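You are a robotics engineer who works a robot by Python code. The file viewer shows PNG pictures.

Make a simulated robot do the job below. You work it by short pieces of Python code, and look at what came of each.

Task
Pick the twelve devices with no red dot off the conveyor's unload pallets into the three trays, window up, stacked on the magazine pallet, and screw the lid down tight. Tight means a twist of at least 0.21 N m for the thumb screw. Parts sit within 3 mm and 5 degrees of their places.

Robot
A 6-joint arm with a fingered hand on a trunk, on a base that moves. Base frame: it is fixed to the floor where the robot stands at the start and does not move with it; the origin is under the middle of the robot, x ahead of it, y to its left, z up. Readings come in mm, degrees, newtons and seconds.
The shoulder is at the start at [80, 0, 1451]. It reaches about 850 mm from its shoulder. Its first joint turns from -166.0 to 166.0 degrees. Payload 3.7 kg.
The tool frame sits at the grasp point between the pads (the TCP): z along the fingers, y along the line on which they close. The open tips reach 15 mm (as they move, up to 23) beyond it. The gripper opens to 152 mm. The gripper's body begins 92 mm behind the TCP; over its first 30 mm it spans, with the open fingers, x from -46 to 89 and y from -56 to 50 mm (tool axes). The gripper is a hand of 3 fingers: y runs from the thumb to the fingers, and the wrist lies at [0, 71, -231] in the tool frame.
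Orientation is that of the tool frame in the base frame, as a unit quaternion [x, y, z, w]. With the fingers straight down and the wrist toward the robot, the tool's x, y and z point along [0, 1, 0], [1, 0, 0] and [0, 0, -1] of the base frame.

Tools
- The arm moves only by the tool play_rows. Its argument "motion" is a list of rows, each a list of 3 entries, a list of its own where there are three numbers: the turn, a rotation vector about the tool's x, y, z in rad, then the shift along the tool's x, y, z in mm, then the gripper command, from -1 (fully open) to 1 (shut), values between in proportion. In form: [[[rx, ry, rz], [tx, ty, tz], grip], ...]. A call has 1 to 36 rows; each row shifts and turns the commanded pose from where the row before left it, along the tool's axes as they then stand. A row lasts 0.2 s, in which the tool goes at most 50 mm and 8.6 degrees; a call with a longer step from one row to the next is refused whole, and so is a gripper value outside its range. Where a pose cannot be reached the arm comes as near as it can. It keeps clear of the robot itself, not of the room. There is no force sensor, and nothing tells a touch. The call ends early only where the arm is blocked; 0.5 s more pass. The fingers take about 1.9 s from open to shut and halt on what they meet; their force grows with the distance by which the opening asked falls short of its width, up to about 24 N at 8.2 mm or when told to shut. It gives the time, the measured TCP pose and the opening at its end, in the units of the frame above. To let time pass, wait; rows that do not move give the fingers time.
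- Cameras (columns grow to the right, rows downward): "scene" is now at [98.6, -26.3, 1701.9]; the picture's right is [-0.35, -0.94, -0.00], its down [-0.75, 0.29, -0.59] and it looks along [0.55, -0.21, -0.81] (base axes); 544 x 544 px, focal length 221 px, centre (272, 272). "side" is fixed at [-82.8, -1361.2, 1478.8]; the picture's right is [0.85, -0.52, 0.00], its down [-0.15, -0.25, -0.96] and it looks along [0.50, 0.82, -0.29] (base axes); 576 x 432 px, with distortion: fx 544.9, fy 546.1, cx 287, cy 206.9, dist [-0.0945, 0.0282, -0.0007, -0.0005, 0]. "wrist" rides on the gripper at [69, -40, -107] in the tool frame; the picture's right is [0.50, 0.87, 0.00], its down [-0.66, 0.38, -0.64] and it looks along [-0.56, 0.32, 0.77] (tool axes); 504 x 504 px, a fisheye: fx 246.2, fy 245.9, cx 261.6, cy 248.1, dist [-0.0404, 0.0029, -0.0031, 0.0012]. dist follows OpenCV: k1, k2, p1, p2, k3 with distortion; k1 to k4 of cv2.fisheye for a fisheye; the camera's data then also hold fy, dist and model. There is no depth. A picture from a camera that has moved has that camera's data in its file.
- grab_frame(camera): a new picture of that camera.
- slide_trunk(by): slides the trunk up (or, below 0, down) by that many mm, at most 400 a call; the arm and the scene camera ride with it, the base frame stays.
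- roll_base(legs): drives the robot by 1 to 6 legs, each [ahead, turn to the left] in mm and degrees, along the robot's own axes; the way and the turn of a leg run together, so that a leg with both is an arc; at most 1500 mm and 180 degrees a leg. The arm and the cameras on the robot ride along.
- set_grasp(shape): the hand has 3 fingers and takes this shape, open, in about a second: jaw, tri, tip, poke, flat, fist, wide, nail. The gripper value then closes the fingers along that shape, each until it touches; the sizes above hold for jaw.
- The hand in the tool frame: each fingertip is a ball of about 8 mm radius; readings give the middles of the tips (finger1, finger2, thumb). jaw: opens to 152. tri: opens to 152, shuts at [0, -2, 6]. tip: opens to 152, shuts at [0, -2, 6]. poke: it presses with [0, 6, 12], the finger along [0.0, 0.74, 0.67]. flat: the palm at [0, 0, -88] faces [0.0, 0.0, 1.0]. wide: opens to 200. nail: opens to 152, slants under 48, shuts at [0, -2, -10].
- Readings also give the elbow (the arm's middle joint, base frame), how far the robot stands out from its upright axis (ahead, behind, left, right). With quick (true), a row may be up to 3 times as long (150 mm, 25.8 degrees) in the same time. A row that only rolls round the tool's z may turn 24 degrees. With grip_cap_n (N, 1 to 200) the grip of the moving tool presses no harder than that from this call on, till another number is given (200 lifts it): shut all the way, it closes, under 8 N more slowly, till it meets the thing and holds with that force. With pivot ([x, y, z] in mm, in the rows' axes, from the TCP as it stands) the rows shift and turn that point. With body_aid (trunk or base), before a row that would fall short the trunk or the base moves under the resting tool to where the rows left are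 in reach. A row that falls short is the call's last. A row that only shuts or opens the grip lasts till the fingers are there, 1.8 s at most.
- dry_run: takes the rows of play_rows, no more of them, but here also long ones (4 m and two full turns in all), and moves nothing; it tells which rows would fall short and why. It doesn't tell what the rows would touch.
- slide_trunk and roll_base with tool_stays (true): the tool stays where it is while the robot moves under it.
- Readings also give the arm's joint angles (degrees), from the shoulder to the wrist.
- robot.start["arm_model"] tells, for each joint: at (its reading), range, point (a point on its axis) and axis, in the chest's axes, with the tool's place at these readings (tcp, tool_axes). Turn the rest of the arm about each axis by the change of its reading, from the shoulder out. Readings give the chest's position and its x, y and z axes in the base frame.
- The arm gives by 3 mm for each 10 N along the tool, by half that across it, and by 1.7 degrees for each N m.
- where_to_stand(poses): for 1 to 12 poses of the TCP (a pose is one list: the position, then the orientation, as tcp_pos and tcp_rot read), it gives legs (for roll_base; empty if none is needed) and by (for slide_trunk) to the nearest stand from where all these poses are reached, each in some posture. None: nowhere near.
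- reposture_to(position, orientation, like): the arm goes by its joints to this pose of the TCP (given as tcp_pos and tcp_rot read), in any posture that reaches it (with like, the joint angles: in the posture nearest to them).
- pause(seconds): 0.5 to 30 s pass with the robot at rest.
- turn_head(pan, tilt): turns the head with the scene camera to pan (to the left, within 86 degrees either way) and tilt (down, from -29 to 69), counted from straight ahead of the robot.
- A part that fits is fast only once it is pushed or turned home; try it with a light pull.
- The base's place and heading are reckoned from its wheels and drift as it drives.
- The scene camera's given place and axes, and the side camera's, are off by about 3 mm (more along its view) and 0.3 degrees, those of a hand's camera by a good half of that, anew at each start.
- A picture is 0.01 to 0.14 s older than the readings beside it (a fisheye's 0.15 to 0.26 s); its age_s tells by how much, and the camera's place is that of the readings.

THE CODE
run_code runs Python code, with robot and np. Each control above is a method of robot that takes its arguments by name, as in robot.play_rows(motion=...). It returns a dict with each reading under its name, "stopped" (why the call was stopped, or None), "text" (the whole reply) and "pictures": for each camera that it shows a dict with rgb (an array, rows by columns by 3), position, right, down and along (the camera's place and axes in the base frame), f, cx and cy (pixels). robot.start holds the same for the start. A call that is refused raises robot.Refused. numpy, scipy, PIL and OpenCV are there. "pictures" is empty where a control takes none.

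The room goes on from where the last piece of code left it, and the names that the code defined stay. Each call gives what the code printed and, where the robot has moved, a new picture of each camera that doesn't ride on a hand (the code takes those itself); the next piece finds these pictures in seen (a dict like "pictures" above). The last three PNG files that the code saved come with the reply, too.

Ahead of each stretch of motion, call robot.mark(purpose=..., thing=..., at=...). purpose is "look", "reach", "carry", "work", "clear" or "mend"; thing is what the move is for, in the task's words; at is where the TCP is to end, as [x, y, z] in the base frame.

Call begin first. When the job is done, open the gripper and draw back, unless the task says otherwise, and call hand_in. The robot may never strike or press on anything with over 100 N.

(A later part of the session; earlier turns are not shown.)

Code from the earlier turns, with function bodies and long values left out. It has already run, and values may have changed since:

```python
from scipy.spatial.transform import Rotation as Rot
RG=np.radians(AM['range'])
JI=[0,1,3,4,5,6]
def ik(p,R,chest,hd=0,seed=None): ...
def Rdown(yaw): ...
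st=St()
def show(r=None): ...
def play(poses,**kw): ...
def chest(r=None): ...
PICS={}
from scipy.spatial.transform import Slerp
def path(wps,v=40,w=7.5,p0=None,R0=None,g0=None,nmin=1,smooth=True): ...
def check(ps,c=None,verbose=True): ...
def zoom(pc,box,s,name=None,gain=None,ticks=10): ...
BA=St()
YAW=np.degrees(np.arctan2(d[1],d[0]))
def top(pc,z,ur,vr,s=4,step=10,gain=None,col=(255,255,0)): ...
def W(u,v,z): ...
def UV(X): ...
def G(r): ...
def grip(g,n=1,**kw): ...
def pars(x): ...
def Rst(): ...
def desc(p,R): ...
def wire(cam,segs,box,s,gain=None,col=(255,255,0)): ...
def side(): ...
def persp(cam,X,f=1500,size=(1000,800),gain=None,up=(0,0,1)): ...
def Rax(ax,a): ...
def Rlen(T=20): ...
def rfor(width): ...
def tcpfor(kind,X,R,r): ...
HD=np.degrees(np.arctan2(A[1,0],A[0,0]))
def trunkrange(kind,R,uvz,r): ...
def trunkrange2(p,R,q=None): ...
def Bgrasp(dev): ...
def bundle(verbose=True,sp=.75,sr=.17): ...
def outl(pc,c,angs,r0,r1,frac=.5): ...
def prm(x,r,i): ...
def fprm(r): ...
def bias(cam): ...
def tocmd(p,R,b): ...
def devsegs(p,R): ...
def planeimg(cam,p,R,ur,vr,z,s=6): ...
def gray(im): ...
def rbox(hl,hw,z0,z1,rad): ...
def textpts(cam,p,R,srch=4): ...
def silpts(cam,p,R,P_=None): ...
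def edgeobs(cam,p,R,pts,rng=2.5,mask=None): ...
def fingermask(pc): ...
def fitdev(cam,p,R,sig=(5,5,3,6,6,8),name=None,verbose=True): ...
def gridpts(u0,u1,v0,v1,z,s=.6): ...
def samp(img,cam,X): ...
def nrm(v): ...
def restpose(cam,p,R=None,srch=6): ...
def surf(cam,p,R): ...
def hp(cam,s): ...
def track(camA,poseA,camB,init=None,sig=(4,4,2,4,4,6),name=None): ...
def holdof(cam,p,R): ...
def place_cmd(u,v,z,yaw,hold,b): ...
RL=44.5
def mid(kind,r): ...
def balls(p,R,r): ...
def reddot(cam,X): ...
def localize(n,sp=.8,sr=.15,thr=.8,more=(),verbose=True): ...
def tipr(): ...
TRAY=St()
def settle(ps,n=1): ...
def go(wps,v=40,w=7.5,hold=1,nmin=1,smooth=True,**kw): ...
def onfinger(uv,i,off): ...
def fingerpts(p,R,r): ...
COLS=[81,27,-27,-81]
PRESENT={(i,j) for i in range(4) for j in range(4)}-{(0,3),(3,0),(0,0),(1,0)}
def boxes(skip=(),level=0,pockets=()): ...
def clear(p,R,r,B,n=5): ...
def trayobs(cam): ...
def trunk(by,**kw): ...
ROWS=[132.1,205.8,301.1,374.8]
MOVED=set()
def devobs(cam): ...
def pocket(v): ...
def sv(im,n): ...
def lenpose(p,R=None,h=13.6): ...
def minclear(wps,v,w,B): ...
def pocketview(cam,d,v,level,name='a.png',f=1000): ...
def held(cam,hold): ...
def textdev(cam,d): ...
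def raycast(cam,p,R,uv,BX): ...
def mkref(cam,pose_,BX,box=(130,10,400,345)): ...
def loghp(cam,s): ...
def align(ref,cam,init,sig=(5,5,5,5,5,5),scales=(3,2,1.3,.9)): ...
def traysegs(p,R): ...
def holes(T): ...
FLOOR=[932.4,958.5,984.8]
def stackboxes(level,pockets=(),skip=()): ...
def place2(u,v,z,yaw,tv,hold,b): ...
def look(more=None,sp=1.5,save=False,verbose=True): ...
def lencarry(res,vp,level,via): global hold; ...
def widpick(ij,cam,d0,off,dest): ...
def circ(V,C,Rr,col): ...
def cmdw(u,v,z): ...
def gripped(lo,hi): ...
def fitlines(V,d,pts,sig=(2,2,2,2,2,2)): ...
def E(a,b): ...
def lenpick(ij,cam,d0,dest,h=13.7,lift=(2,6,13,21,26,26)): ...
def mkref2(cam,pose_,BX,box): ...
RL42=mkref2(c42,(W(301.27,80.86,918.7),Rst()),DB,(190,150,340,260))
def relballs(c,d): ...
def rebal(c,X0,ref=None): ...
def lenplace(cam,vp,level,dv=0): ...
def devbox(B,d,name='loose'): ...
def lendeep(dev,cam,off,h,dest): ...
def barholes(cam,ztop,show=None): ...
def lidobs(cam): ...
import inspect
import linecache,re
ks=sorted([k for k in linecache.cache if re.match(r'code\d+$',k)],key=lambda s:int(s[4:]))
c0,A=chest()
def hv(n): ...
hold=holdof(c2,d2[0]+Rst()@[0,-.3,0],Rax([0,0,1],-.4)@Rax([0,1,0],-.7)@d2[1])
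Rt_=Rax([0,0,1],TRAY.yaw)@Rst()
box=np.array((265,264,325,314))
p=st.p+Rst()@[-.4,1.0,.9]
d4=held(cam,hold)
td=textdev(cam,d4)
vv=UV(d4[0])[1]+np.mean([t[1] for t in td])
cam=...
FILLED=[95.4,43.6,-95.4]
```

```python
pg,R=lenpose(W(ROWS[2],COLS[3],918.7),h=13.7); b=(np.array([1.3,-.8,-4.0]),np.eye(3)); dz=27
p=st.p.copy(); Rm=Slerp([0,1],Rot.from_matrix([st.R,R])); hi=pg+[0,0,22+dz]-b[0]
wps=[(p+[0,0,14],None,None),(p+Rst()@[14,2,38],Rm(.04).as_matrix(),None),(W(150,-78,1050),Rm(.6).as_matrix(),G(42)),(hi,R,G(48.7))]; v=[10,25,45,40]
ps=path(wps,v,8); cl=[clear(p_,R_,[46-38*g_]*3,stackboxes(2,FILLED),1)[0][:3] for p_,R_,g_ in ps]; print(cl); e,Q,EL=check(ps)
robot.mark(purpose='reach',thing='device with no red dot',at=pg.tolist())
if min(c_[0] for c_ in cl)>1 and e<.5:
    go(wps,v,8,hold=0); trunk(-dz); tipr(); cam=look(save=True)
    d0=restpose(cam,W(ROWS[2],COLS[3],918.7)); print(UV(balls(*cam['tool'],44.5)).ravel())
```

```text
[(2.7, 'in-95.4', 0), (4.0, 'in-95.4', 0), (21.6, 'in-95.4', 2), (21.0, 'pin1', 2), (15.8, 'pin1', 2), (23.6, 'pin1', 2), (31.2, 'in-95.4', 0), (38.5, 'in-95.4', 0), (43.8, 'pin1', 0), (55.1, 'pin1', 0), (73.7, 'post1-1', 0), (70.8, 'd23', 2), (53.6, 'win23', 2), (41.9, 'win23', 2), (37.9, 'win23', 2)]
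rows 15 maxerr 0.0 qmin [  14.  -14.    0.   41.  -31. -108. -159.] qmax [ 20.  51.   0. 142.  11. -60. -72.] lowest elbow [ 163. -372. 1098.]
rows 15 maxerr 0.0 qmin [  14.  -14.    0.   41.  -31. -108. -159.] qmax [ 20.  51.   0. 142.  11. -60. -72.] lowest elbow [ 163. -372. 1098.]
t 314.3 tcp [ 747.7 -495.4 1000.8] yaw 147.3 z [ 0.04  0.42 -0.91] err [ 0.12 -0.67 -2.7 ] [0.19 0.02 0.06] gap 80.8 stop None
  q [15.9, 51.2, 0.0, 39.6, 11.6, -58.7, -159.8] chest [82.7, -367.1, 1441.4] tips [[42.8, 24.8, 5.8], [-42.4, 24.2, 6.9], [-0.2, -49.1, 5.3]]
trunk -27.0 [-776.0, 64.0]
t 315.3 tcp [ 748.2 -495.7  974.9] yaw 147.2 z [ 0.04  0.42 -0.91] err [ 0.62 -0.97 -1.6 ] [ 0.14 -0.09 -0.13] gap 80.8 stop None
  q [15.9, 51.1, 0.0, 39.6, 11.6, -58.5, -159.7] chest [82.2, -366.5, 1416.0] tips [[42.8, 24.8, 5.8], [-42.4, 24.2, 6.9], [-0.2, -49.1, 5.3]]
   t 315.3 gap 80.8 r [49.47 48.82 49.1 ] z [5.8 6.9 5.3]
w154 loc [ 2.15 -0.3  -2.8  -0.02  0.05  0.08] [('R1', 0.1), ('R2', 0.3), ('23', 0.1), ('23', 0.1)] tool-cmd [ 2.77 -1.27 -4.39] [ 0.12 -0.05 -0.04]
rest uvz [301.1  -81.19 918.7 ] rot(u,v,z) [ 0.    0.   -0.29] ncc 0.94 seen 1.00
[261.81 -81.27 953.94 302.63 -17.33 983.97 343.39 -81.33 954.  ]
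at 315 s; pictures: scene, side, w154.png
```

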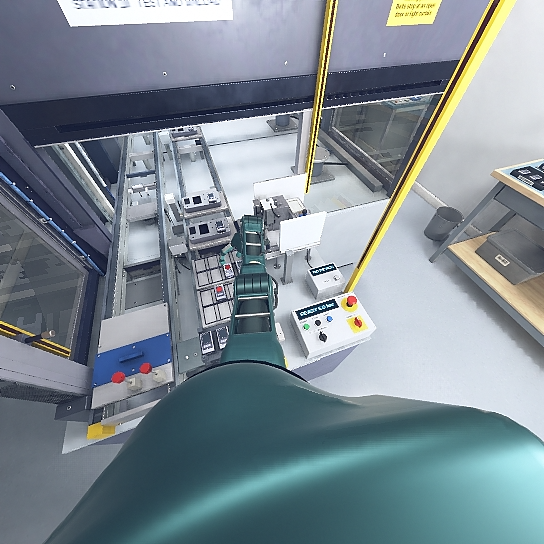

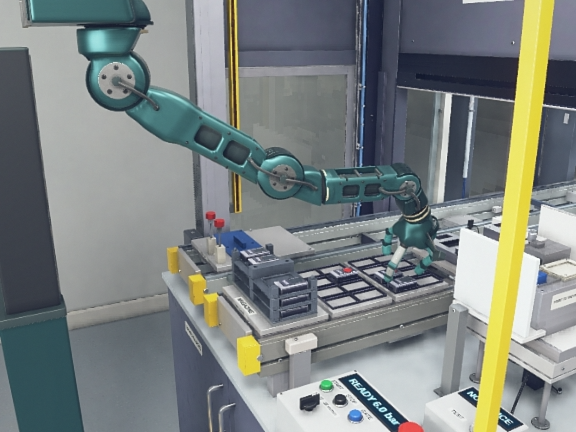

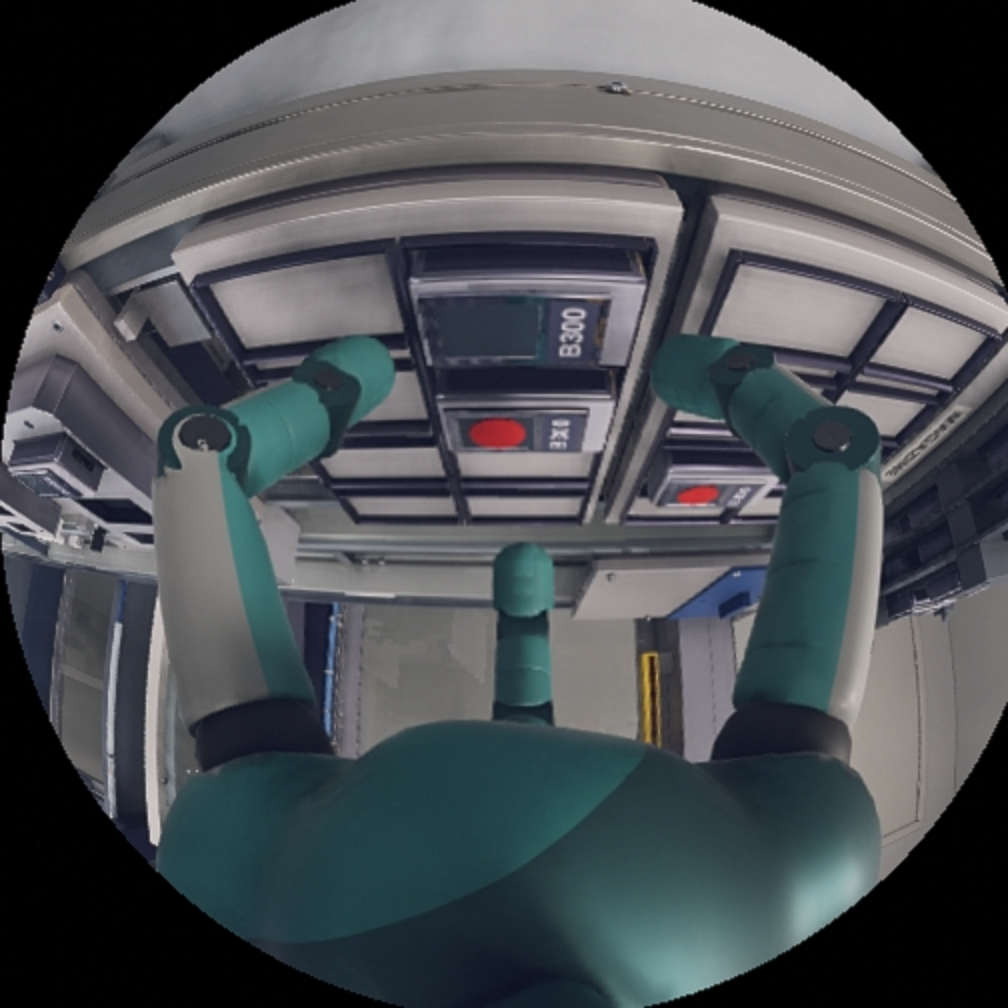

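```python
for n,X in (('w43',(301.27,80.86,918.7)),('w66',(301.16,27.1,918.7))):
    print(n,np.linalg.norm(np.array(PICS[n]['r']['fingertips'])[:,:2],axis=1),UV(balls(*BA.cam[n]['tool'],44.5))[[0,2]].ravel()); rebal(BA.cam[n],W(*X))
b=bias(cam); pg,R=lenpose(d0[0],Rax([0,1,0],-1.2)@Rst(),h=13.3); pt,Rt=tocmd(pg,R,b)
ps=[(pt+[0,0,d],Rt,st.g) for d in (14,8,3.5,1,0,0)]; e,Q,EL=check(ps)
if e<.5:
    play(ps); show(); tipr(); c0_=look(); d0=restpose(c0_,d0[0]); print(((balls(*c0_['tool'],44.5)[[0,2]]-d0[0])@Rst()).ravel()); dd,rel2=rebal(c0_,d0[0])
    V=persp(c0_,d0[0]+[0,0,10],1100,(1100,600),(10,210)); sv(wire(V,devsegs(*d0),(0,0,1100,600),1),'a.png')
```

```text
w43 [43.46 34.92 44.7 ] [261.1   80.9  932.71 342.68  80.95 932.59]
align uvz [301.83  81.65 919.3 ] rot(u,v,z) [-0.45 -0.59 -0.49] dx [ 0.56  0.79  0.6  -0.45 -0.59 -0.49] ncc 0.82 29753
   balls rel [-40.73  -0.74  13.4   40.85  -0.7   13.28]
w66 [43.43 34.29 43.8 ] [260.83  26.14 931.99 342.4   26.78 932.42]
align uvz [301.66  27.29 918.89] rot(u,v,z) [ 0.29 -0.69 -0.48] dx [ 0.5   0.19  0.19  0.29 -0.69 -0.48] ncc 0.78 29796
   balls rel [-40.83  -1.15  13.1   40.74  -0.51  13.53]
rows 6 maxerr 0.0 qmin [  16.   49.    0.   38.   12.  -58. -161.] qmax [  16.   50.    0.   42.   12.  -54. -160.] lowest elbow [ 427. -465. 1220.]
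t 316.7 tcp [ 745.8 -495.5  951.6] yaw 147.1 z [ 0.05  0.41 -0.91] err [ 0.08 -1.09 -2.88] [-0.14  0.27 -0.25] gap 80.8 stop None
  q [15.9, 50.5, 0.0, 35.8, 12.2, -53.2, -161.1] chest [82.6, -366.6, 1416.0] tips [[42.8, 24.8, 5.8], [-42.4, 24.2, 6.9], [-0.2, -49.1, 5.3]]
   t 316.7 gap 80.8 r [49.47 48.82 49.1 ] z [5.8 6.9 5.3]
w155 loc [ 2.7   0.13 -0.72  0.01 -0.    0.2 ] [('labFR', 0.1), ('R1', 0.1), ('R2', 0.3), ('23', 0.1), ('23', 0.1)] tool-cmd [ 2.78 -0.97 -3.61] [-0.13  0.27 -0.05]
rest uvz [301.08 -81.09 918.7 ] rot(u,v,z) [ 0.    0.   -0.11] ncc 0.93 seen 1.00
[-40.88   0.13  13.52  40.69   0.12  14.81]
align uvz [301.27 -81.67 919.25] rot(u,v,z) [ 0.28 -0.32 -0.56] dx [ 0.19 -0.58  0.55  0.28 -0.32 -0.56] ncc 0.71 30063
   balls rel [-41.07   0.71  12.97  40.5    0.7   14.26]
at 317 s; pictures: scene, side, a.png
```

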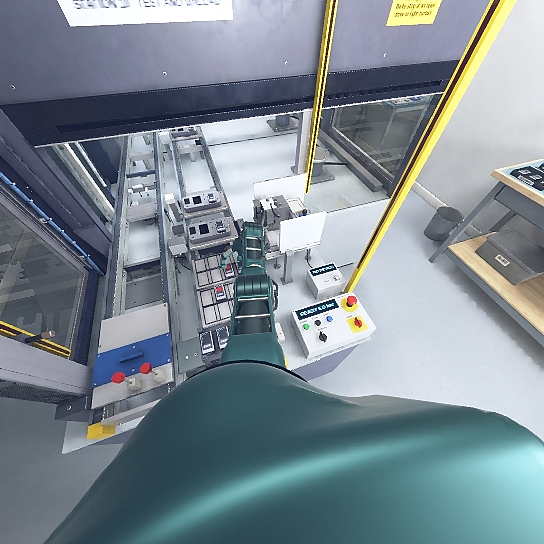

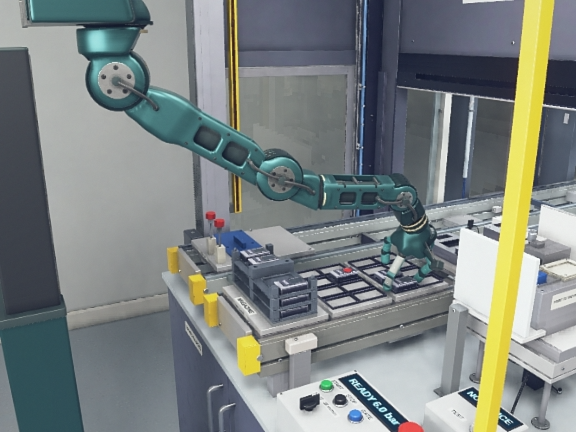

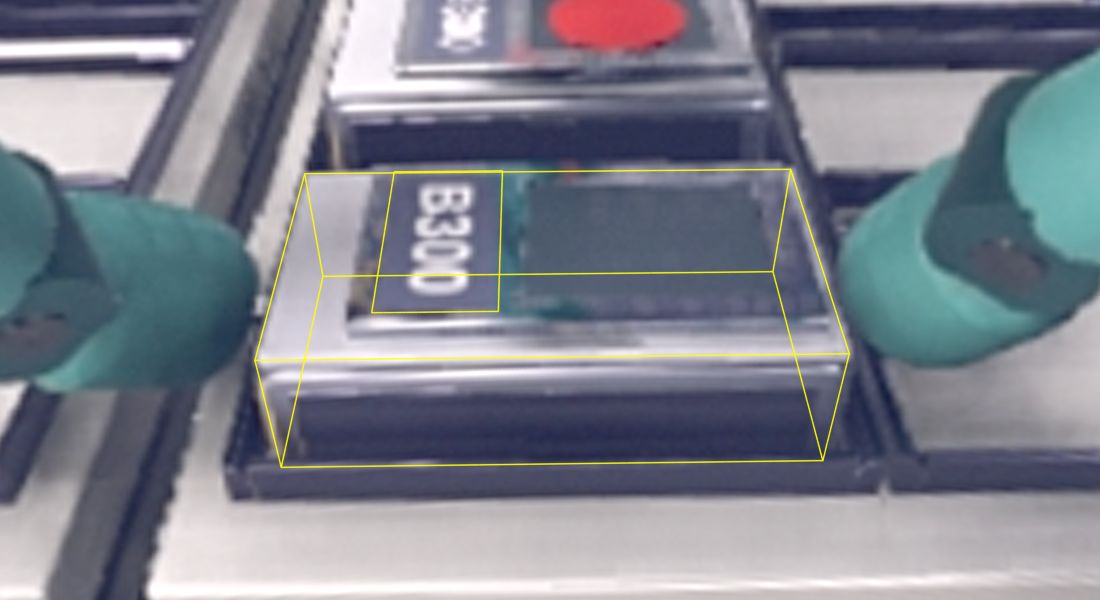

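```python
p=st.p+Rst()@[0,-.7,-1.1]; play([(p,st.R,G(33))]*3,grip_cap_n=6); tipr(); MOVED.add((2,3)); c1=look(); d1,rel=rebal(c1,d0[0])
T=np.linalg.norm(np.array(st.r['fingertips'])[:,:2],axis=1); dest=lenpose(W(*pocket(-43.6),FLOOR[2]),h=13)[0]
if 41.5<T[0]<46 and 41.5<T[2]<46 and rel[0,2]<13.6:
    PRESENT.discard((2,3)); robot.mark(purpose='carry',thing='device with no red dot',at=dest.tolist())
    p=st.p.copy(); play([(p+[0,0,d],st.R,st.g) for d in (2,5,10,16,21,24,24)]); gripped(84,90); c2=look()
    d2=track(c1,d1,c2,sig=(1.5,2,1.5,3,3,3),name='a.png'); print(textdev(c2,d2),textdev(c2,held(c2,holdof(c1,*d1))),desc(*held(c2,holdof(c1,*d1))))
```

```text
t 317.7 gap 68.6 r [44.8  34.73 43.21] z [6.4 3.6 5.2]
w156 loc [ 2.39  0.02 -1.64 -0.02 -0.02 -0.03] [('R1', 0.1)] tool-cmd [ 2.94 -0.58 -3.72] [-0.11  0.15 -0.3 ]
align uvz [300.97 -81.39 919.21] rot(u,v,z) [-0.03 -0.38 -0.77] dx [-0.11 -0.29  0.51 -0.03 -0.38 -0.77] ncc 0.71 29797
   balls rel [-40.68   0.31  11.71  40.89  -0.05  13.16]
   held [43.98 33.13 43.21]
w157 loc [0. 0. 0. 0. 0. 0.] [] tool-cmd [ 0.44 -1.1  -2.08] [-0.14  0.27 -0.25]
held uvz [298.56 -82.17 945.32] rot(u,v,z) [ 0.37 -0.18 -0.62] moved in hand [ 0.09 -0.13  0.47  0.44  0.08  0.1 ] ncc 0.68
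[[-0.04, 0.13, 0.94], [-0.02, 0.18, 0.95]] [[-0.03, 0.67, 0.94], [0.03, 0.53, 0.95]] uvz [298.48 -82.15 944.86] rot(u,v,z) [-0.07 -0.26 -0.72]
at 319 s; pictures: scene, side, a.png
```

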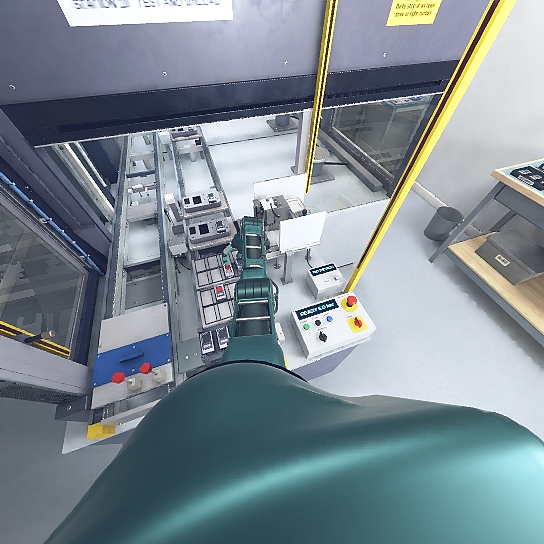

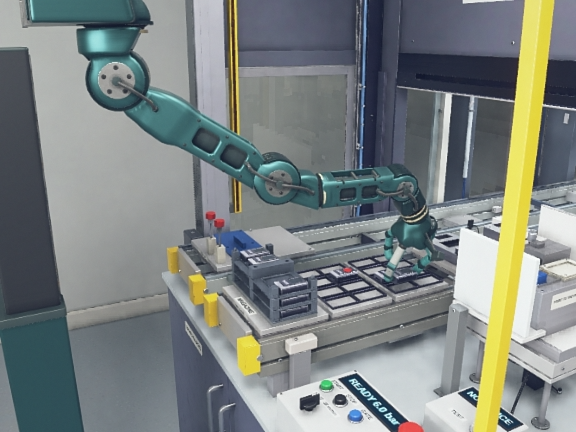

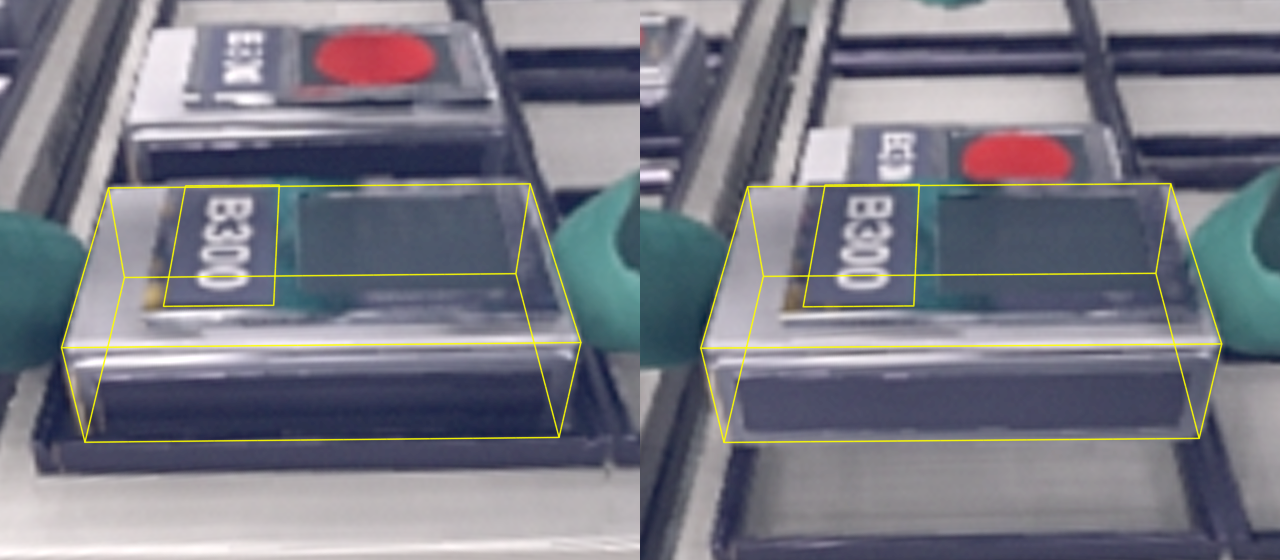

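```python
hold=holdof(c2,d2[0]+Rst()@[0,.1,-.4],d2[1]); b=(np.array([.3,-.6,-2.0]),np.eye(3))
pt,Rt=place_cmd(*pocket(-43.6),FLOOR[2]+9,TRAY.yaw,hold,b)
wps=[(st.p+Rst()@[-22,2,20],None,None),(pt+Rst()@[130,-12,16],Rt,None),(pt+Rst()@[55,-1,10],Rt,None),(pt+Rst()@[8,0,7],Rt,None),(pt,Rt,None)]; v=[20,42,42,30,8]
ps=path(wps,v); e,Q,EL=check(ps); cl=[(clear(p_+b[0],R_,[44,33,44],stackboxes(2,FILLED),1)[0][:3],UV(p_+b[0]+R_@hold[0]).round().tolist()) for p_,R_,g_ in ps]; print(cl); print(UV(EL).round().tolist())
if e<.5 and min(c_[0][0] for c_ in cl)>5:
    go(wps,v); gripped(84,90); cam=look([trayobs],1.8); print(barholes(cam,TRAY.top)); d3=held(cam,hold); print(desc(*d3),textdev(cam,d3))
    pocketview(cam,d3,-43.6,2,f=900); restpose(cam,W(*pocket(-95.4),FLOOR[2]))
    sv(top(cam,FLOOR[2]+4,(-60,60),(-120,0),7,step=5,gain=(20,180)),'b.png')
```

```text
rows 12 maxerr 0.0 qmin [  16.    2.    0.   48.   10. -107. -159.] qmax [  24.   48.    0.  136.   14.  -63. -154.] lowest elbow [ 205. -394. 1076.]
[((36.2, 'd22', 2), [295.0, -81.0, 950.0]), ((42.1, 'd22', 2), [283.0, -80.0, 960.0]), ((50.1, 'win22', 2), [261.0, -77.0, 974.0]), ((61.4, 'd22', 2), [225.0, -72.0, 989.0]), ((75.6, 'post1-1', 0), [182.0, -64.0, 1002.0]), ((45.9, 'post1-1', 0), [139.0, -57.0, 1009.0]), ((26.3, 'stack', 0), [99.0, -51.0, 1008.0]), ((21.4, 'stack', 0), [60.0, -45.0, 1004.0]), ((19.6, 'stack', 0), [25.0, -44.0, 1002.0]), ((17.4, 'stack', 0), [6.0, -44.0, 1000.0]), ((13.5, 'stack', 0), [0.0, -44.0, 996.0]), ((11.0, 'stack', 0), [-1.0, -44.0, 993.0])]
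[[-27.0, -62.0, 1212.0], [-38.0, -60.0, 1198.0], [-55.0, -57.0, 1178.0], [-80.0, -51.0, 1155.0], [-107.0, -46.0, 1134.0], [-134.0, -40.0, 1116.0], [-164.0, -33.0, 1101.0], [-196.0, -25.0, 1089.0], [-223.0, -19.0, 1082.0], [-240.0, -14.0, 1078.0], [-247.0, -12.0, 1077.0], [-249.0, -11.0, 1076.0]]
rows 13 maxerr 0.0 qmin [  16.    2.    0.   48.   10. -107. -159.] qmax [  24.   48.    0.  136.   14.  -63. -154.] lowest elbow [ 205. -394. 1076.]
t 321.9 tcp [ 452.  -431.4 1024.1] yaw 147.2 z [ 0.04  0.41 -0.91] err [ 0.77 -1.1  -1.56] [ 0.08  0.26 -0.02] gap 68.3 stop None
  q [24.2, 1.9, 0.0, 135.6, 14.4, -105.4, -157.3] chest [82.6, -366.6, 1416.0] tips [[38.2, 21.8, 5.4], [-28.9, 16.2, 4.0], [0.7, -43.2, 5.2]]
   held [43.98 33.13 43.21]
w158 loc [ 0.57 -0.65 -0.31  0.02 -0.1   0.12] [('R1', 0.1), ('TF', 0.2), ('TN', 0.2)] tool-cmd [ 1.34 -1.75 -1.87] [0.09 0.17 0.1 ]
{'TF': array([37.6 , -0.33,  0.97]), 'TN': array([-38.6 ,   0.5 ,   0.95])}
uvz [  0.38 -44.61 993.5 ] rot(u,v,z) [ 0.08  0.18 -0.3 ] [[-0.03, 0.35, 0.92], [-0.02, 0.41, 0.94]]
rest uvz [ -0.97 -94.89 984.4 ] rot(u,v,z) [ 0.    0.   -0.55] ncc 0.96 seen 1.00
at 322 s; pictures: scene, side, a.png, b.png
```

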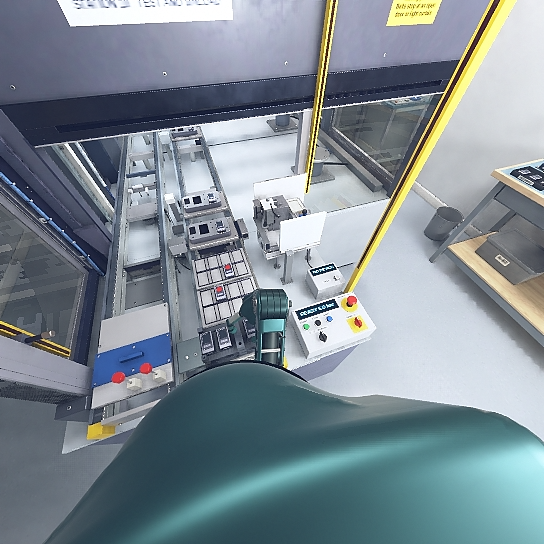

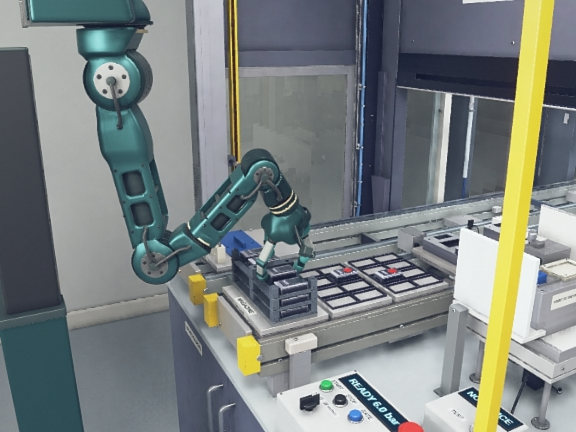

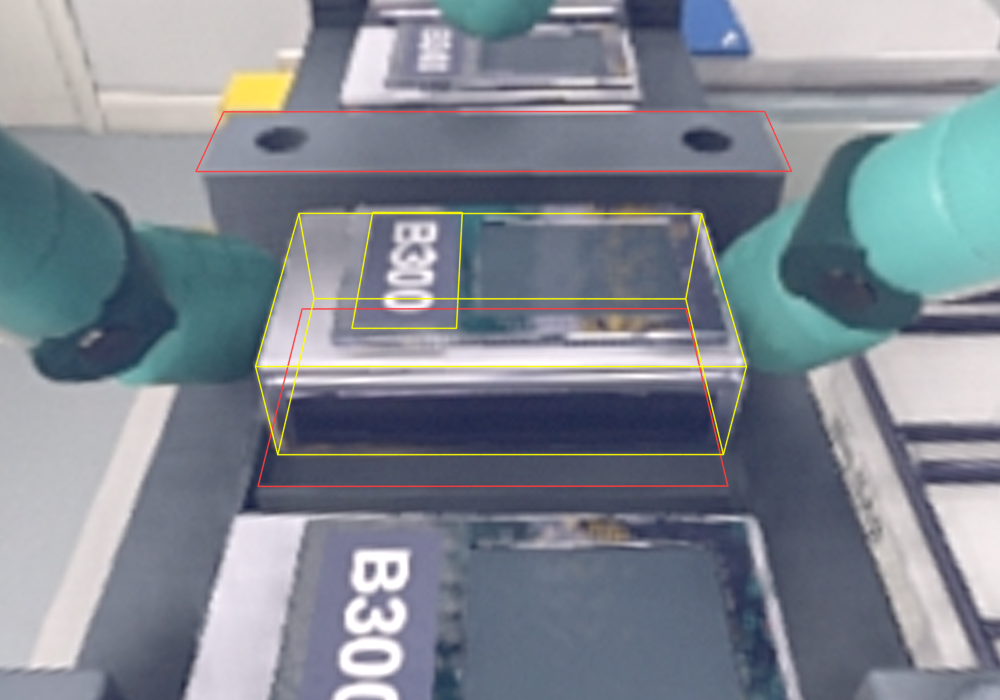

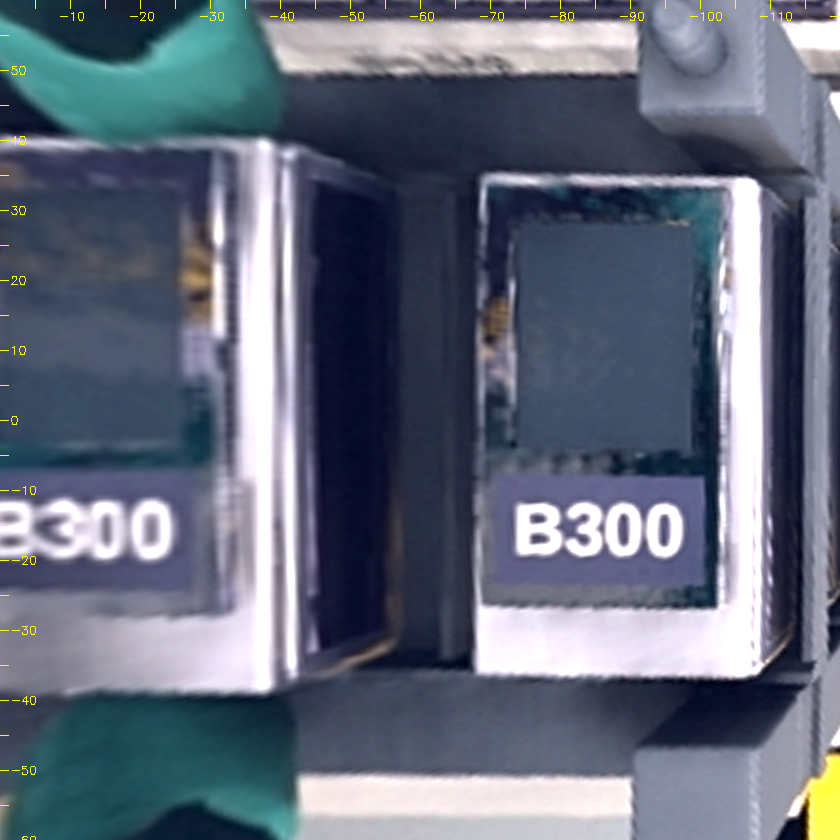

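```python
b=bias(cam); pt,Rt=place_cmd(*pocket(-43.7),FLOOR[2]+.2,TRAY.yaw,hold,b); H=st.p[2]-pt[2]
play([(pt+[0,0,H*d],Rt,st.g) for d in (.85,.5,.2,0,0)]); show(); cam=look([trayobs],1.8); d4=held(cam,hold); td=textdev(cam,d4); print(desc(*d4),td)
e=UV(d4[0])-np.r_[pocket(-43.6),FLOOR[2]]; print('e',e)
if e[2]<2.6 and np.abs(e[:2]).max()<1.7 and td and all(abs(t[1])<1.5 for t in td):
    robot.mark(purpose='clear',thing='device with no red dot',at=(st.p+[0,0,30]).tolist())
    grip(G(48.5),2); tipr(); cam=look([trayobs],1.8); d4=restpose(cam,W(*pocket(-43.6),FLOOR[2])); FILLED.append(-43.6); align(RL42,cam,d4,sig=(3,3,2,3,3,1),scales=(1.5,1,.7))
pocketview(cam,d4,-43.6,2)
```

```text
t 323.0 tcp [ 450.3 -430.7 1017.1] yaw 147.1 z [ 0.05  0.41 -0.91] err [ 0.12 -1.44  0.36] [-0.17 -0.13 -0.04] gap 68.2 stop None
  q [24.2, 0.7, 0.0, 135.4, 14.1, -103.4, -157.7] chest [81.8, -366.4, 1416.1] tips [[38.2, 21.8, 5.4], [-28.9, 16.2, 4.0], [0.7, -43.2, 5.2]]
w159 loc [ 0.92 -0.28 -0.78  0.02  0.17  0.11] [('R1', 0.3), ('TF', 0.3), ('TN', 0.1)] tool-cmd [ 1.04 -1.73 -0.42] [-0.15  0.04  0.06]
uvz [ -0.94 -43.83 986.13] rot(u,v,z) [-0.23 -0.15 -0.44] [[-0.13, 1.16, 0.87], [0.02, -0.35, 0.9]]
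e [-0.23 -0.23  1.73]
t 324.5 tcp [ 450.  -429.7 1015.1] yaw 147.1 z [ 0.05  0.41 -0.91] err [-0.18 -0.44 -1.64] [-0.12  0.02 -0.01] gap 81.1 stop None
  q [24.2, 0.5, 0.0, 135.1, 14.2, -103.0, -157.9] chest [82.4, -366.5, 1416.0] tips [[42.9, 24.7, 6.0], [-42.2, 24.1, 6.1], [-0.1, -49.1, 5.7]]
   t 324.5 gap 81.1 r [49.5 48.6 49.1] z [6.  6.1 5.7]
w160 loc [ 1.15 -0.93 -1.57  0.03  0.19  0.11] [('R1', 0.4), ('TF', 0.3), ('TN', 0.1)] tool-cmd [ 0.97 -1.37 -3.21] [-0.1   0.22  0.1 ]
rest uvz [ -0.04 -43.52 984.4 ] rot(u,v,z) [ 0.    0.   -0.45] ncc 0.94 seen 1.00
align uvz [  0.05 -44.36 984.97] rot(u,v,z) [-0.12 -0.17 -0.36] dx [ 0.09 -0.84  0.57 -0.12 -0.17  0.09] ncc 0.61 30062
at 325 s; pictures: scene, side, a.png
```

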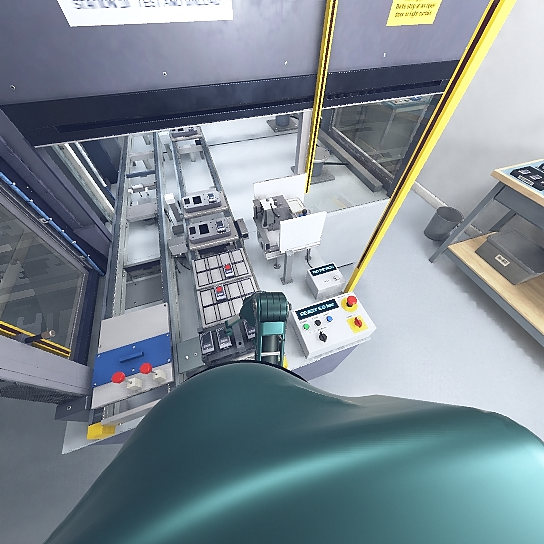

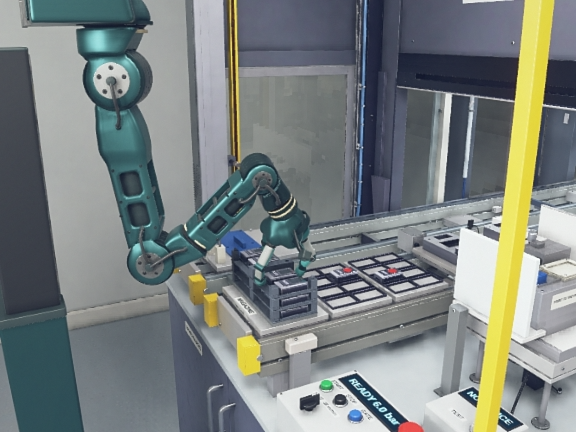

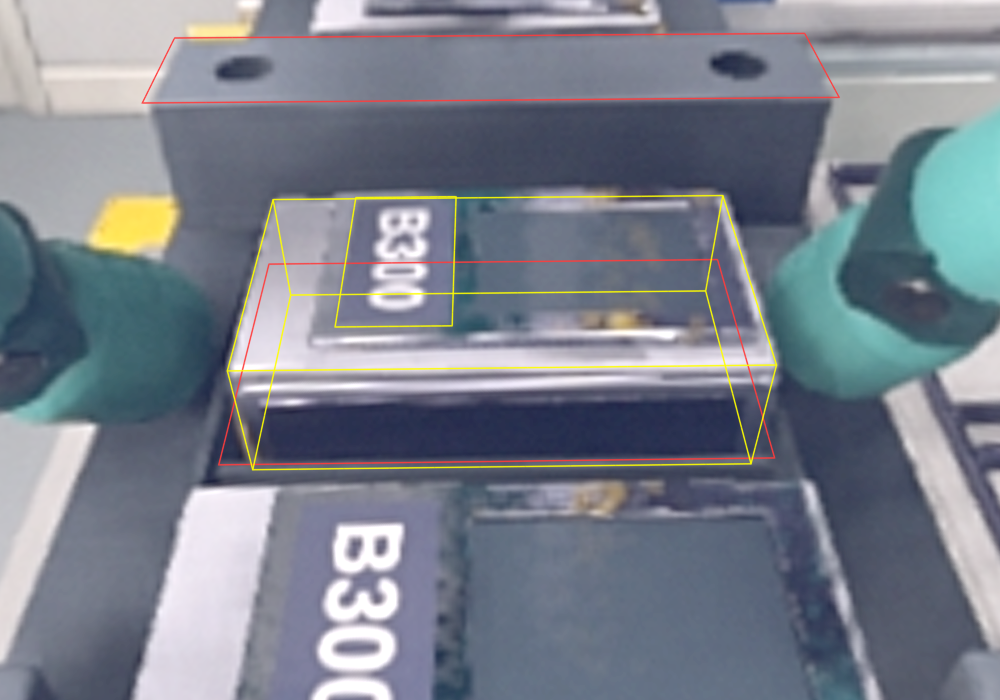

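```python
print(robot.start['arm_model']); 
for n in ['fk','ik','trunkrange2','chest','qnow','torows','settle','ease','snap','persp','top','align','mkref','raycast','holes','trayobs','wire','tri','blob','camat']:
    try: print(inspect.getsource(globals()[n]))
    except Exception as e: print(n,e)
print({k:UV(v).round(1) for k,v in BA.X.items()})
```

```text
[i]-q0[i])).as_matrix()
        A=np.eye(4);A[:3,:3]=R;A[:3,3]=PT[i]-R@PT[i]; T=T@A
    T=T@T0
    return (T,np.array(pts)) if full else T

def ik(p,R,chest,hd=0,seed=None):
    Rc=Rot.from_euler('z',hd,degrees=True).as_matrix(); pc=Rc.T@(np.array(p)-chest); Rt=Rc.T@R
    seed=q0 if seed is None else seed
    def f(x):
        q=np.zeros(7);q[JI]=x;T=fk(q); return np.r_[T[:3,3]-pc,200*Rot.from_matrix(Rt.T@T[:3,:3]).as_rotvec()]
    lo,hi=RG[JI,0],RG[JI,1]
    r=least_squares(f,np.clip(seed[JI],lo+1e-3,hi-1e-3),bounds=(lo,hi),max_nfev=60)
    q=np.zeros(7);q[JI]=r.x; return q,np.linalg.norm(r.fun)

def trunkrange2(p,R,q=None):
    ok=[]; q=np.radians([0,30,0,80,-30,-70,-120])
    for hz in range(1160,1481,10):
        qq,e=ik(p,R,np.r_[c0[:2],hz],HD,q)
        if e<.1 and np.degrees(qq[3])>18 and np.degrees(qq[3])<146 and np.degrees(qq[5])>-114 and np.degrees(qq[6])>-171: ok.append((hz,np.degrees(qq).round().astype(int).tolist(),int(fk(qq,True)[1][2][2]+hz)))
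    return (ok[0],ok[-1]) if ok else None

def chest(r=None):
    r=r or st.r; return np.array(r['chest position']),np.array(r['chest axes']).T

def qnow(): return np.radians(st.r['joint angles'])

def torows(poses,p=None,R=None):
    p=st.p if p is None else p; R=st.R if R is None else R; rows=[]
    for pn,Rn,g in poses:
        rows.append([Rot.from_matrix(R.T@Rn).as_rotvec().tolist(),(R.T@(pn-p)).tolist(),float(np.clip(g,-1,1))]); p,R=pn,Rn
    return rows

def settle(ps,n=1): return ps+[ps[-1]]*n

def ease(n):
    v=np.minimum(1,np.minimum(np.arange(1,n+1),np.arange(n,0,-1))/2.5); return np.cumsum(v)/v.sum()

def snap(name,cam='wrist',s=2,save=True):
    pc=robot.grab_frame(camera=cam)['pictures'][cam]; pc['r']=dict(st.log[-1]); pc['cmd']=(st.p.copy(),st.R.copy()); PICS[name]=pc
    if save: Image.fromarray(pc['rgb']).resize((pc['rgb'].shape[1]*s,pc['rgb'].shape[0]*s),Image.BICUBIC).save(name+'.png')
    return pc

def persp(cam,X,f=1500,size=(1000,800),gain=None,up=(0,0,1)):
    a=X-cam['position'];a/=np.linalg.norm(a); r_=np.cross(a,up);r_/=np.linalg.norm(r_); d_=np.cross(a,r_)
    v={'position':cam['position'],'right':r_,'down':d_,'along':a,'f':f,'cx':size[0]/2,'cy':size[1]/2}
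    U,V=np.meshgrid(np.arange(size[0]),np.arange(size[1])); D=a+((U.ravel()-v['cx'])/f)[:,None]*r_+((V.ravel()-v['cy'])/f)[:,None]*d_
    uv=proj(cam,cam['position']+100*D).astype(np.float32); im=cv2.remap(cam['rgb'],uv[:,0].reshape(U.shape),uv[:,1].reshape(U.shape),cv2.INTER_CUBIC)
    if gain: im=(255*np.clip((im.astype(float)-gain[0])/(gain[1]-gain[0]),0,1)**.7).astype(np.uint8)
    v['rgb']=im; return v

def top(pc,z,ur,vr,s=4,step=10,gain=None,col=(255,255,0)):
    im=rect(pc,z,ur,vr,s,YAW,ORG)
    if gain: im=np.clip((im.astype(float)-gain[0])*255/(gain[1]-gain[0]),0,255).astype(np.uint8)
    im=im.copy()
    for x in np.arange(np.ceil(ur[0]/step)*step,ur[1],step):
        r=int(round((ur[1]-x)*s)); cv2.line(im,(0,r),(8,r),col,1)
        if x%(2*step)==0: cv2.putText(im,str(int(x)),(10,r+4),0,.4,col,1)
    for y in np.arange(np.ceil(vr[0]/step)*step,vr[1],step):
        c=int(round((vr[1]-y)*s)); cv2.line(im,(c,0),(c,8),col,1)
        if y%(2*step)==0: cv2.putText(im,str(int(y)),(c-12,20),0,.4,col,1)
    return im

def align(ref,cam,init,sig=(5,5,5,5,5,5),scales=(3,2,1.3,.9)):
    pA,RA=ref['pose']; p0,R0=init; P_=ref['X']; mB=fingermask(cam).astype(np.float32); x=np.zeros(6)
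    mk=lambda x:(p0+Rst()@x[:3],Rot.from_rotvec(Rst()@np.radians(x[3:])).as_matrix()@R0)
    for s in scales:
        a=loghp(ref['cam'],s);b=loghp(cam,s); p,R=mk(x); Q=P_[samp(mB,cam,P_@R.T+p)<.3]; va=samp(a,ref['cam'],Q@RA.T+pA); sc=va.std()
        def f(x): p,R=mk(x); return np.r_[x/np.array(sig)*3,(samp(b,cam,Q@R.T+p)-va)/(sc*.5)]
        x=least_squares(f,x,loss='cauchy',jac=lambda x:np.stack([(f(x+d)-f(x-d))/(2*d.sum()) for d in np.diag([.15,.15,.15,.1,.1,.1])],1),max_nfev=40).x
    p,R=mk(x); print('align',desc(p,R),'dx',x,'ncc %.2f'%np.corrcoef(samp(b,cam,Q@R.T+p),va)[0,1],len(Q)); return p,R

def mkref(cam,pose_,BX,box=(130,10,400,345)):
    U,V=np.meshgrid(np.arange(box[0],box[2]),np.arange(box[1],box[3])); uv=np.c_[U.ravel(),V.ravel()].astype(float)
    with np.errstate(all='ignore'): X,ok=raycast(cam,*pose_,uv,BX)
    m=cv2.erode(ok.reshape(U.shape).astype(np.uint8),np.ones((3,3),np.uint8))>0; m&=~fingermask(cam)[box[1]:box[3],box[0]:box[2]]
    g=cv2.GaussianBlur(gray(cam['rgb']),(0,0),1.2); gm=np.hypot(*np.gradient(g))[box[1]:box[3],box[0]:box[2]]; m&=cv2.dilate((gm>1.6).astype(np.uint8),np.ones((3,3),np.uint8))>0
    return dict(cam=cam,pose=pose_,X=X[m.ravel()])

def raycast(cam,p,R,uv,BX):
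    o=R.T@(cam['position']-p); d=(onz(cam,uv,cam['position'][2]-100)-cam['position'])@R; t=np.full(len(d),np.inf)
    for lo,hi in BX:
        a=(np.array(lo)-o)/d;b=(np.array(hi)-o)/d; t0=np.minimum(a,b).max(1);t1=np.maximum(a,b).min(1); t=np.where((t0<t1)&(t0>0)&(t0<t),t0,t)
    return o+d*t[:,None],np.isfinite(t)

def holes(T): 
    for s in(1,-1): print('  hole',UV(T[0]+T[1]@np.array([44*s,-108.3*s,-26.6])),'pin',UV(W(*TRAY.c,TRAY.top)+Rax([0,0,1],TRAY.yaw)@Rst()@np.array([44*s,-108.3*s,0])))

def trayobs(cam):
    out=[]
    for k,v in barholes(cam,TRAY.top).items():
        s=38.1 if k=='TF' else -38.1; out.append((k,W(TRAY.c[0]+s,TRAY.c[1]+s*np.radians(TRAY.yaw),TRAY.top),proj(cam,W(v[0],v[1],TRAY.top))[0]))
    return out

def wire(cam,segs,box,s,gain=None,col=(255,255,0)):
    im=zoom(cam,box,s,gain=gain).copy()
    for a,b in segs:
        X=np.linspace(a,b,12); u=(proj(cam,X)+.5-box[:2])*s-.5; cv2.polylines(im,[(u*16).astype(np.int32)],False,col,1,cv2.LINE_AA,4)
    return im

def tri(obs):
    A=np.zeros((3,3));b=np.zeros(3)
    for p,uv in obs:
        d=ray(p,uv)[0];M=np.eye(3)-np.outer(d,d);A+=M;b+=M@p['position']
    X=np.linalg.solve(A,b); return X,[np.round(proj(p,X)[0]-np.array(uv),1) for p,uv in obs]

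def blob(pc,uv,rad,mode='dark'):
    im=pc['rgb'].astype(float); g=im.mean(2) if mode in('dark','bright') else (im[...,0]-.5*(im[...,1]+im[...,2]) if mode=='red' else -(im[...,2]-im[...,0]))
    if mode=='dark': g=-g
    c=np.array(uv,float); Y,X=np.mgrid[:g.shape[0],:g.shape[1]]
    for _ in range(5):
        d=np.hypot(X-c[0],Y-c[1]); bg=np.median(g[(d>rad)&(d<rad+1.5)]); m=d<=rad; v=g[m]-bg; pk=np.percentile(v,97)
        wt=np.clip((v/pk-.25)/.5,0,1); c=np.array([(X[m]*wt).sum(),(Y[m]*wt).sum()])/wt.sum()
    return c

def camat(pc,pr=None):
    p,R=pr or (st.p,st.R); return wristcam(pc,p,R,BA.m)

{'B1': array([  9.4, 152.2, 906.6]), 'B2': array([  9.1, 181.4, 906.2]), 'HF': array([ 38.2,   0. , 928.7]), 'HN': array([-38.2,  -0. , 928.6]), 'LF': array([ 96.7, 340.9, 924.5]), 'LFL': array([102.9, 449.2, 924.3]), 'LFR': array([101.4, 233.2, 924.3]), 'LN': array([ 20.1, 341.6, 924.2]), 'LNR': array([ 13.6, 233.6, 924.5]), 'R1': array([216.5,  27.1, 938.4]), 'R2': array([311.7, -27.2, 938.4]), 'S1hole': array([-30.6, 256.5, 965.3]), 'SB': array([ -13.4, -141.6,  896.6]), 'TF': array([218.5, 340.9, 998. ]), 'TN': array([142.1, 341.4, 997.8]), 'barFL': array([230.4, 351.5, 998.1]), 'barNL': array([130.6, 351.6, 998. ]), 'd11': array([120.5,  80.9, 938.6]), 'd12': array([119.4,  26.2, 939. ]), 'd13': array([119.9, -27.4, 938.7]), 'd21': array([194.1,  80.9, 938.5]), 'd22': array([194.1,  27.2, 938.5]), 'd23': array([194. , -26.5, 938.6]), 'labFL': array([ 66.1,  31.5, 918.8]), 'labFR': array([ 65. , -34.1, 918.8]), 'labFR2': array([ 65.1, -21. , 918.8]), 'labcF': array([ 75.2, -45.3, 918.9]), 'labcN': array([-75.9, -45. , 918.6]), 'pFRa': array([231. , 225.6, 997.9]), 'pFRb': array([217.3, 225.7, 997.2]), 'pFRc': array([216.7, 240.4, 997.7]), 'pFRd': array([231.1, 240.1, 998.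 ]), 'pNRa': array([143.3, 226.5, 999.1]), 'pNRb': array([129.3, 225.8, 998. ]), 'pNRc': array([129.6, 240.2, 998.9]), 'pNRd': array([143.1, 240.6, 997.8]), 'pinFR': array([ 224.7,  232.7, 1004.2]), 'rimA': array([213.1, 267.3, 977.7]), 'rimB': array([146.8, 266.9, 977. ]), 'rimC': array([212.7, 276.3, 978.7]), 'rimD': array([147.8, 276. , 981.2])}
at 325 s; pictures: none, as the robot has not moved
```

```python
am=robot.start['arm_model']; print(am); print(np.degrees(RG).round().tolist(),JI,HD,c0)
cc,A=chest(); HDn=np.degrees(np.arctan2(A[1,0],A[0,0])); print(cc,HDn)
def yawrange(X,c,hd,y0=100,tilt=None):
    q=np.radians([10,10,0,120,0,-100,-120]); q,e=ik(X,Rdown(y0+YAW),c,hd,q)
    if e>.1: return None
    out=[]
    for s in(-1,1):
        qq=q.copy(); y=y0
        while abs(y-y0)<400:
            qn,e=ik(X,Rdown(y+s*10+YAW),c,hd,qq); d=np.degrees(qn)
            if e>.1 or d[3]>146 or d[3]<15 or d[5]<-114 or abs(d[6])>172 or np.abs(np.degrees(qn-qq)).max()>35: break
            qq=qn;y+=s*10
        out.append((y,np.degrees(qq).round().astype(int).tolist()))
    return out
for back in (0,100,200):
  for hz in (1380,1480):
    c=np.r_[cc[:2]-back*np.array([np.cos(np.radians(HDn)),np.sin(np.radians(HDn))]),hz]
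    print(back,hz,[yawrange(W(u,0,1040),c,HDn) for u in(38,-38)],yawrange(W(-38,0,1135),c,HDn) is not None)
```

```text
{'at': [78.91, 63.7, 0.0, 49.82, -43.97, -114.78, -97.65], 'range': [[-164.0, 164.0], [-66.0, 124.0], [0.0, 0.0], [2.0, 147.0], [-164.0, 164.0], [-115.0, 55.0], [-172.0, 172.0]], 'point': [[80.0, 0.3, 98.3], [80.0, 0.3, 0.1], [97.7, -89.8, -45.3], [141.9, -315.2, -119.7], [159.3, -404.3, -118.4], [190.7, -564.4, -47.4], [145.7, -564.4, -101.0]], 'axis': [[0.0, -0.0002, -1.0], [-0.9813, -0.1923, 0.0001], [0.0, 0.0, 0.0], [-0.9813, -0.1923, 0.0001], [0.1764, -0.8998, 0.3991], [-0.7596, 0.1335, 0.6366], [-0.6423, -0.0001, -0.7664]], 'slides': [False, False, False, False, False, False, False], 'tcp': [120.1, -564.5, -278.0], 'tool_axes': [[0.0002, 1.0, -0.0003], [1.0, -0.0002, 0.0006], [0.0006, -0.0003, -1.0]]}
[[-164.0, 164.0], [-66.0, 124.0], [0.0, 0.0], [2.0, 147.0], [-164.0, 164.0], [-115.0, 55.0], [-172.0, 172.0]] [0, 1, 3, 4, 5, 6] -3.571688355922647 [  82.1 -368.1 1436.7]
[  82.4 -366.5 1416. ] -3.571688355922647
0 1380 [None, None] False
0 1480 [None, None] False
100 1380 [None, None] False
100 1480 [[(100, [-7, 25, 0, 92, -43, -109, -109]), (170, [0, 15, 0, 107, -7, -83, -171])], None] False
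200 1380 [[(90, [-6, 50, 0, 65, -44, -114, -102]), (170, [0, 38, 0, 91, -7, -90, -171])], None] False
200 1480 [[(70, [-5, 55, 0, 34, -37, -106, -68]), (170, [0, 31, 0, 81, -8, -72, -169])], [(90, [-7, 31, 0, 81, -43, -112, -98]), (170, [0, 19, 0, 102, -7, -81, -170])]] False
at 325 s; pictures: none, as the robot has not moved
```

```python
fw=np.array([np.cos(np.radians(HDn)),np.sin(np.radians(HDn))])
def yr(X,c,hd=None):
    r=yawrange(X,c,HDn if hd is None else hd,y0=160 if hd is None else 160)
    return None if r is None else (r[0][0],r[1][0])
for back in (100,150,200,240,280):
    c=np.r_[cc[:2]-back*fw,1480]
    print(back,'screw',[yr(W(u,0,1032),c) for u in(38,-38)],'high',[yr(W(u,0,1135),c) for u in(38,-38)],'holders',[yr(W(-31,v_,z),c) for v_ in(256,326) for z in (1042,1135)],'lid',yr(W(58,341,944),c),yr(W(0,0,1050),c))
last=None
for l in st.log:
    c=np.array(l['chest position'])
    if last is None or np.linalg.norm(c[:2]-last[:2])>15: print(l['time_s'],c,np.array(l['chest axes'])[0].round(2)); last=c
print({k:v for k,v in st.r.items() if k not in('pictures','text')})
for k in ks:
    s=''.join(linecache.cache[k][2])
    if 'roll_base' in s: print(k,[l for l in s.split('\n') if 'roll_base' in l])
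```

```text
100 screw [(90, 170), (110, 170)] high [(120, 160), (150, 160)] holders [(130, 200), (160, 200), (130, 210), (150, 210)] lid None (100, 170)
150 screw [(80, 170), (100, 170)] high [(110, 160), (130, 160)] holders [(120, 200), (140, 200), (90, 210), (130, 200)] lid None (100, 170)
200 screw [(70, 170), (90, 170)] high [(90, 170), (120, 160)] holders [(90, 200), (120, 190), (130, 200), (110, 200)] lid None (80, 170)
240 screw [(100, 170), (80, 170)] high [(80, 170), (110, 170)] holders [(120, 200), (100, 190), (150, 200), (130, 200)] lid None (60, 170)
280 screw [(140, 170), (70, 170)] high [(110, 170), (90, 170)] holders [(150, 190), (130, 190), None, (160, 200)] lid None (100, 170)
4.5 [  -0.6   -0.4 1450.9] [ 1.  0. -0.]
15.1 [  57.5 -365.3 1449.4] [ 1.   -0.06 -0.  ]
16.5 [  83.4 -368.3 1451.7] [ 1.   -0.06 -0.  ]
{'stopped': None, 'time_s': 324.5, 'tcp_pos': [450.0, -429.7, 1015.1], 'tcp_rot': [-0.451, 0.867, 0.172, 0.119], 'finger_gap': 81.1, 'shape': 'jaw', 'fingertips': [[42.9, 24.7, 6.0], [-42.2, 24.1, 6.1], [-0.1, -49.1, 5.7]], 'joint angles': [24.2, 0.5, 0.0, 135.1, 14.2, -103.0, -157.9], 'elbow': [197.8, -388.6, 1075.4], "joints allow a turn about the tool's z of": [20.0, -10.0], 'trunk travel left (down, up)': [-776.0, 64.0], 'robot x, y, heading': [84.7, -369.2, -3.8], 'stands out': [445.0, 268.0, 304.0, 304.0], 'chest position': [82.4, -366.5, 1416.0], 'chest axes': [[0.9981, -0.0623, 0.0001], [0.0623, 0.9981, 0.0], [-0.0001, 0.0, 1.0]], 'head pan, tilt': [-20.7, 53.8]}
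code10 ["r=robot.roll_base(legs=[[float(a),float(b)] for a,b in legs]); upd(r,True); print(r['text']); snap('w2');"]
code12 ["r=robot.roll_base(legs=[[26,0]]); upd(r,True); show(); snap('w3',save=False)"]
at 325 s; pictures: none, as the robot has not moved
```

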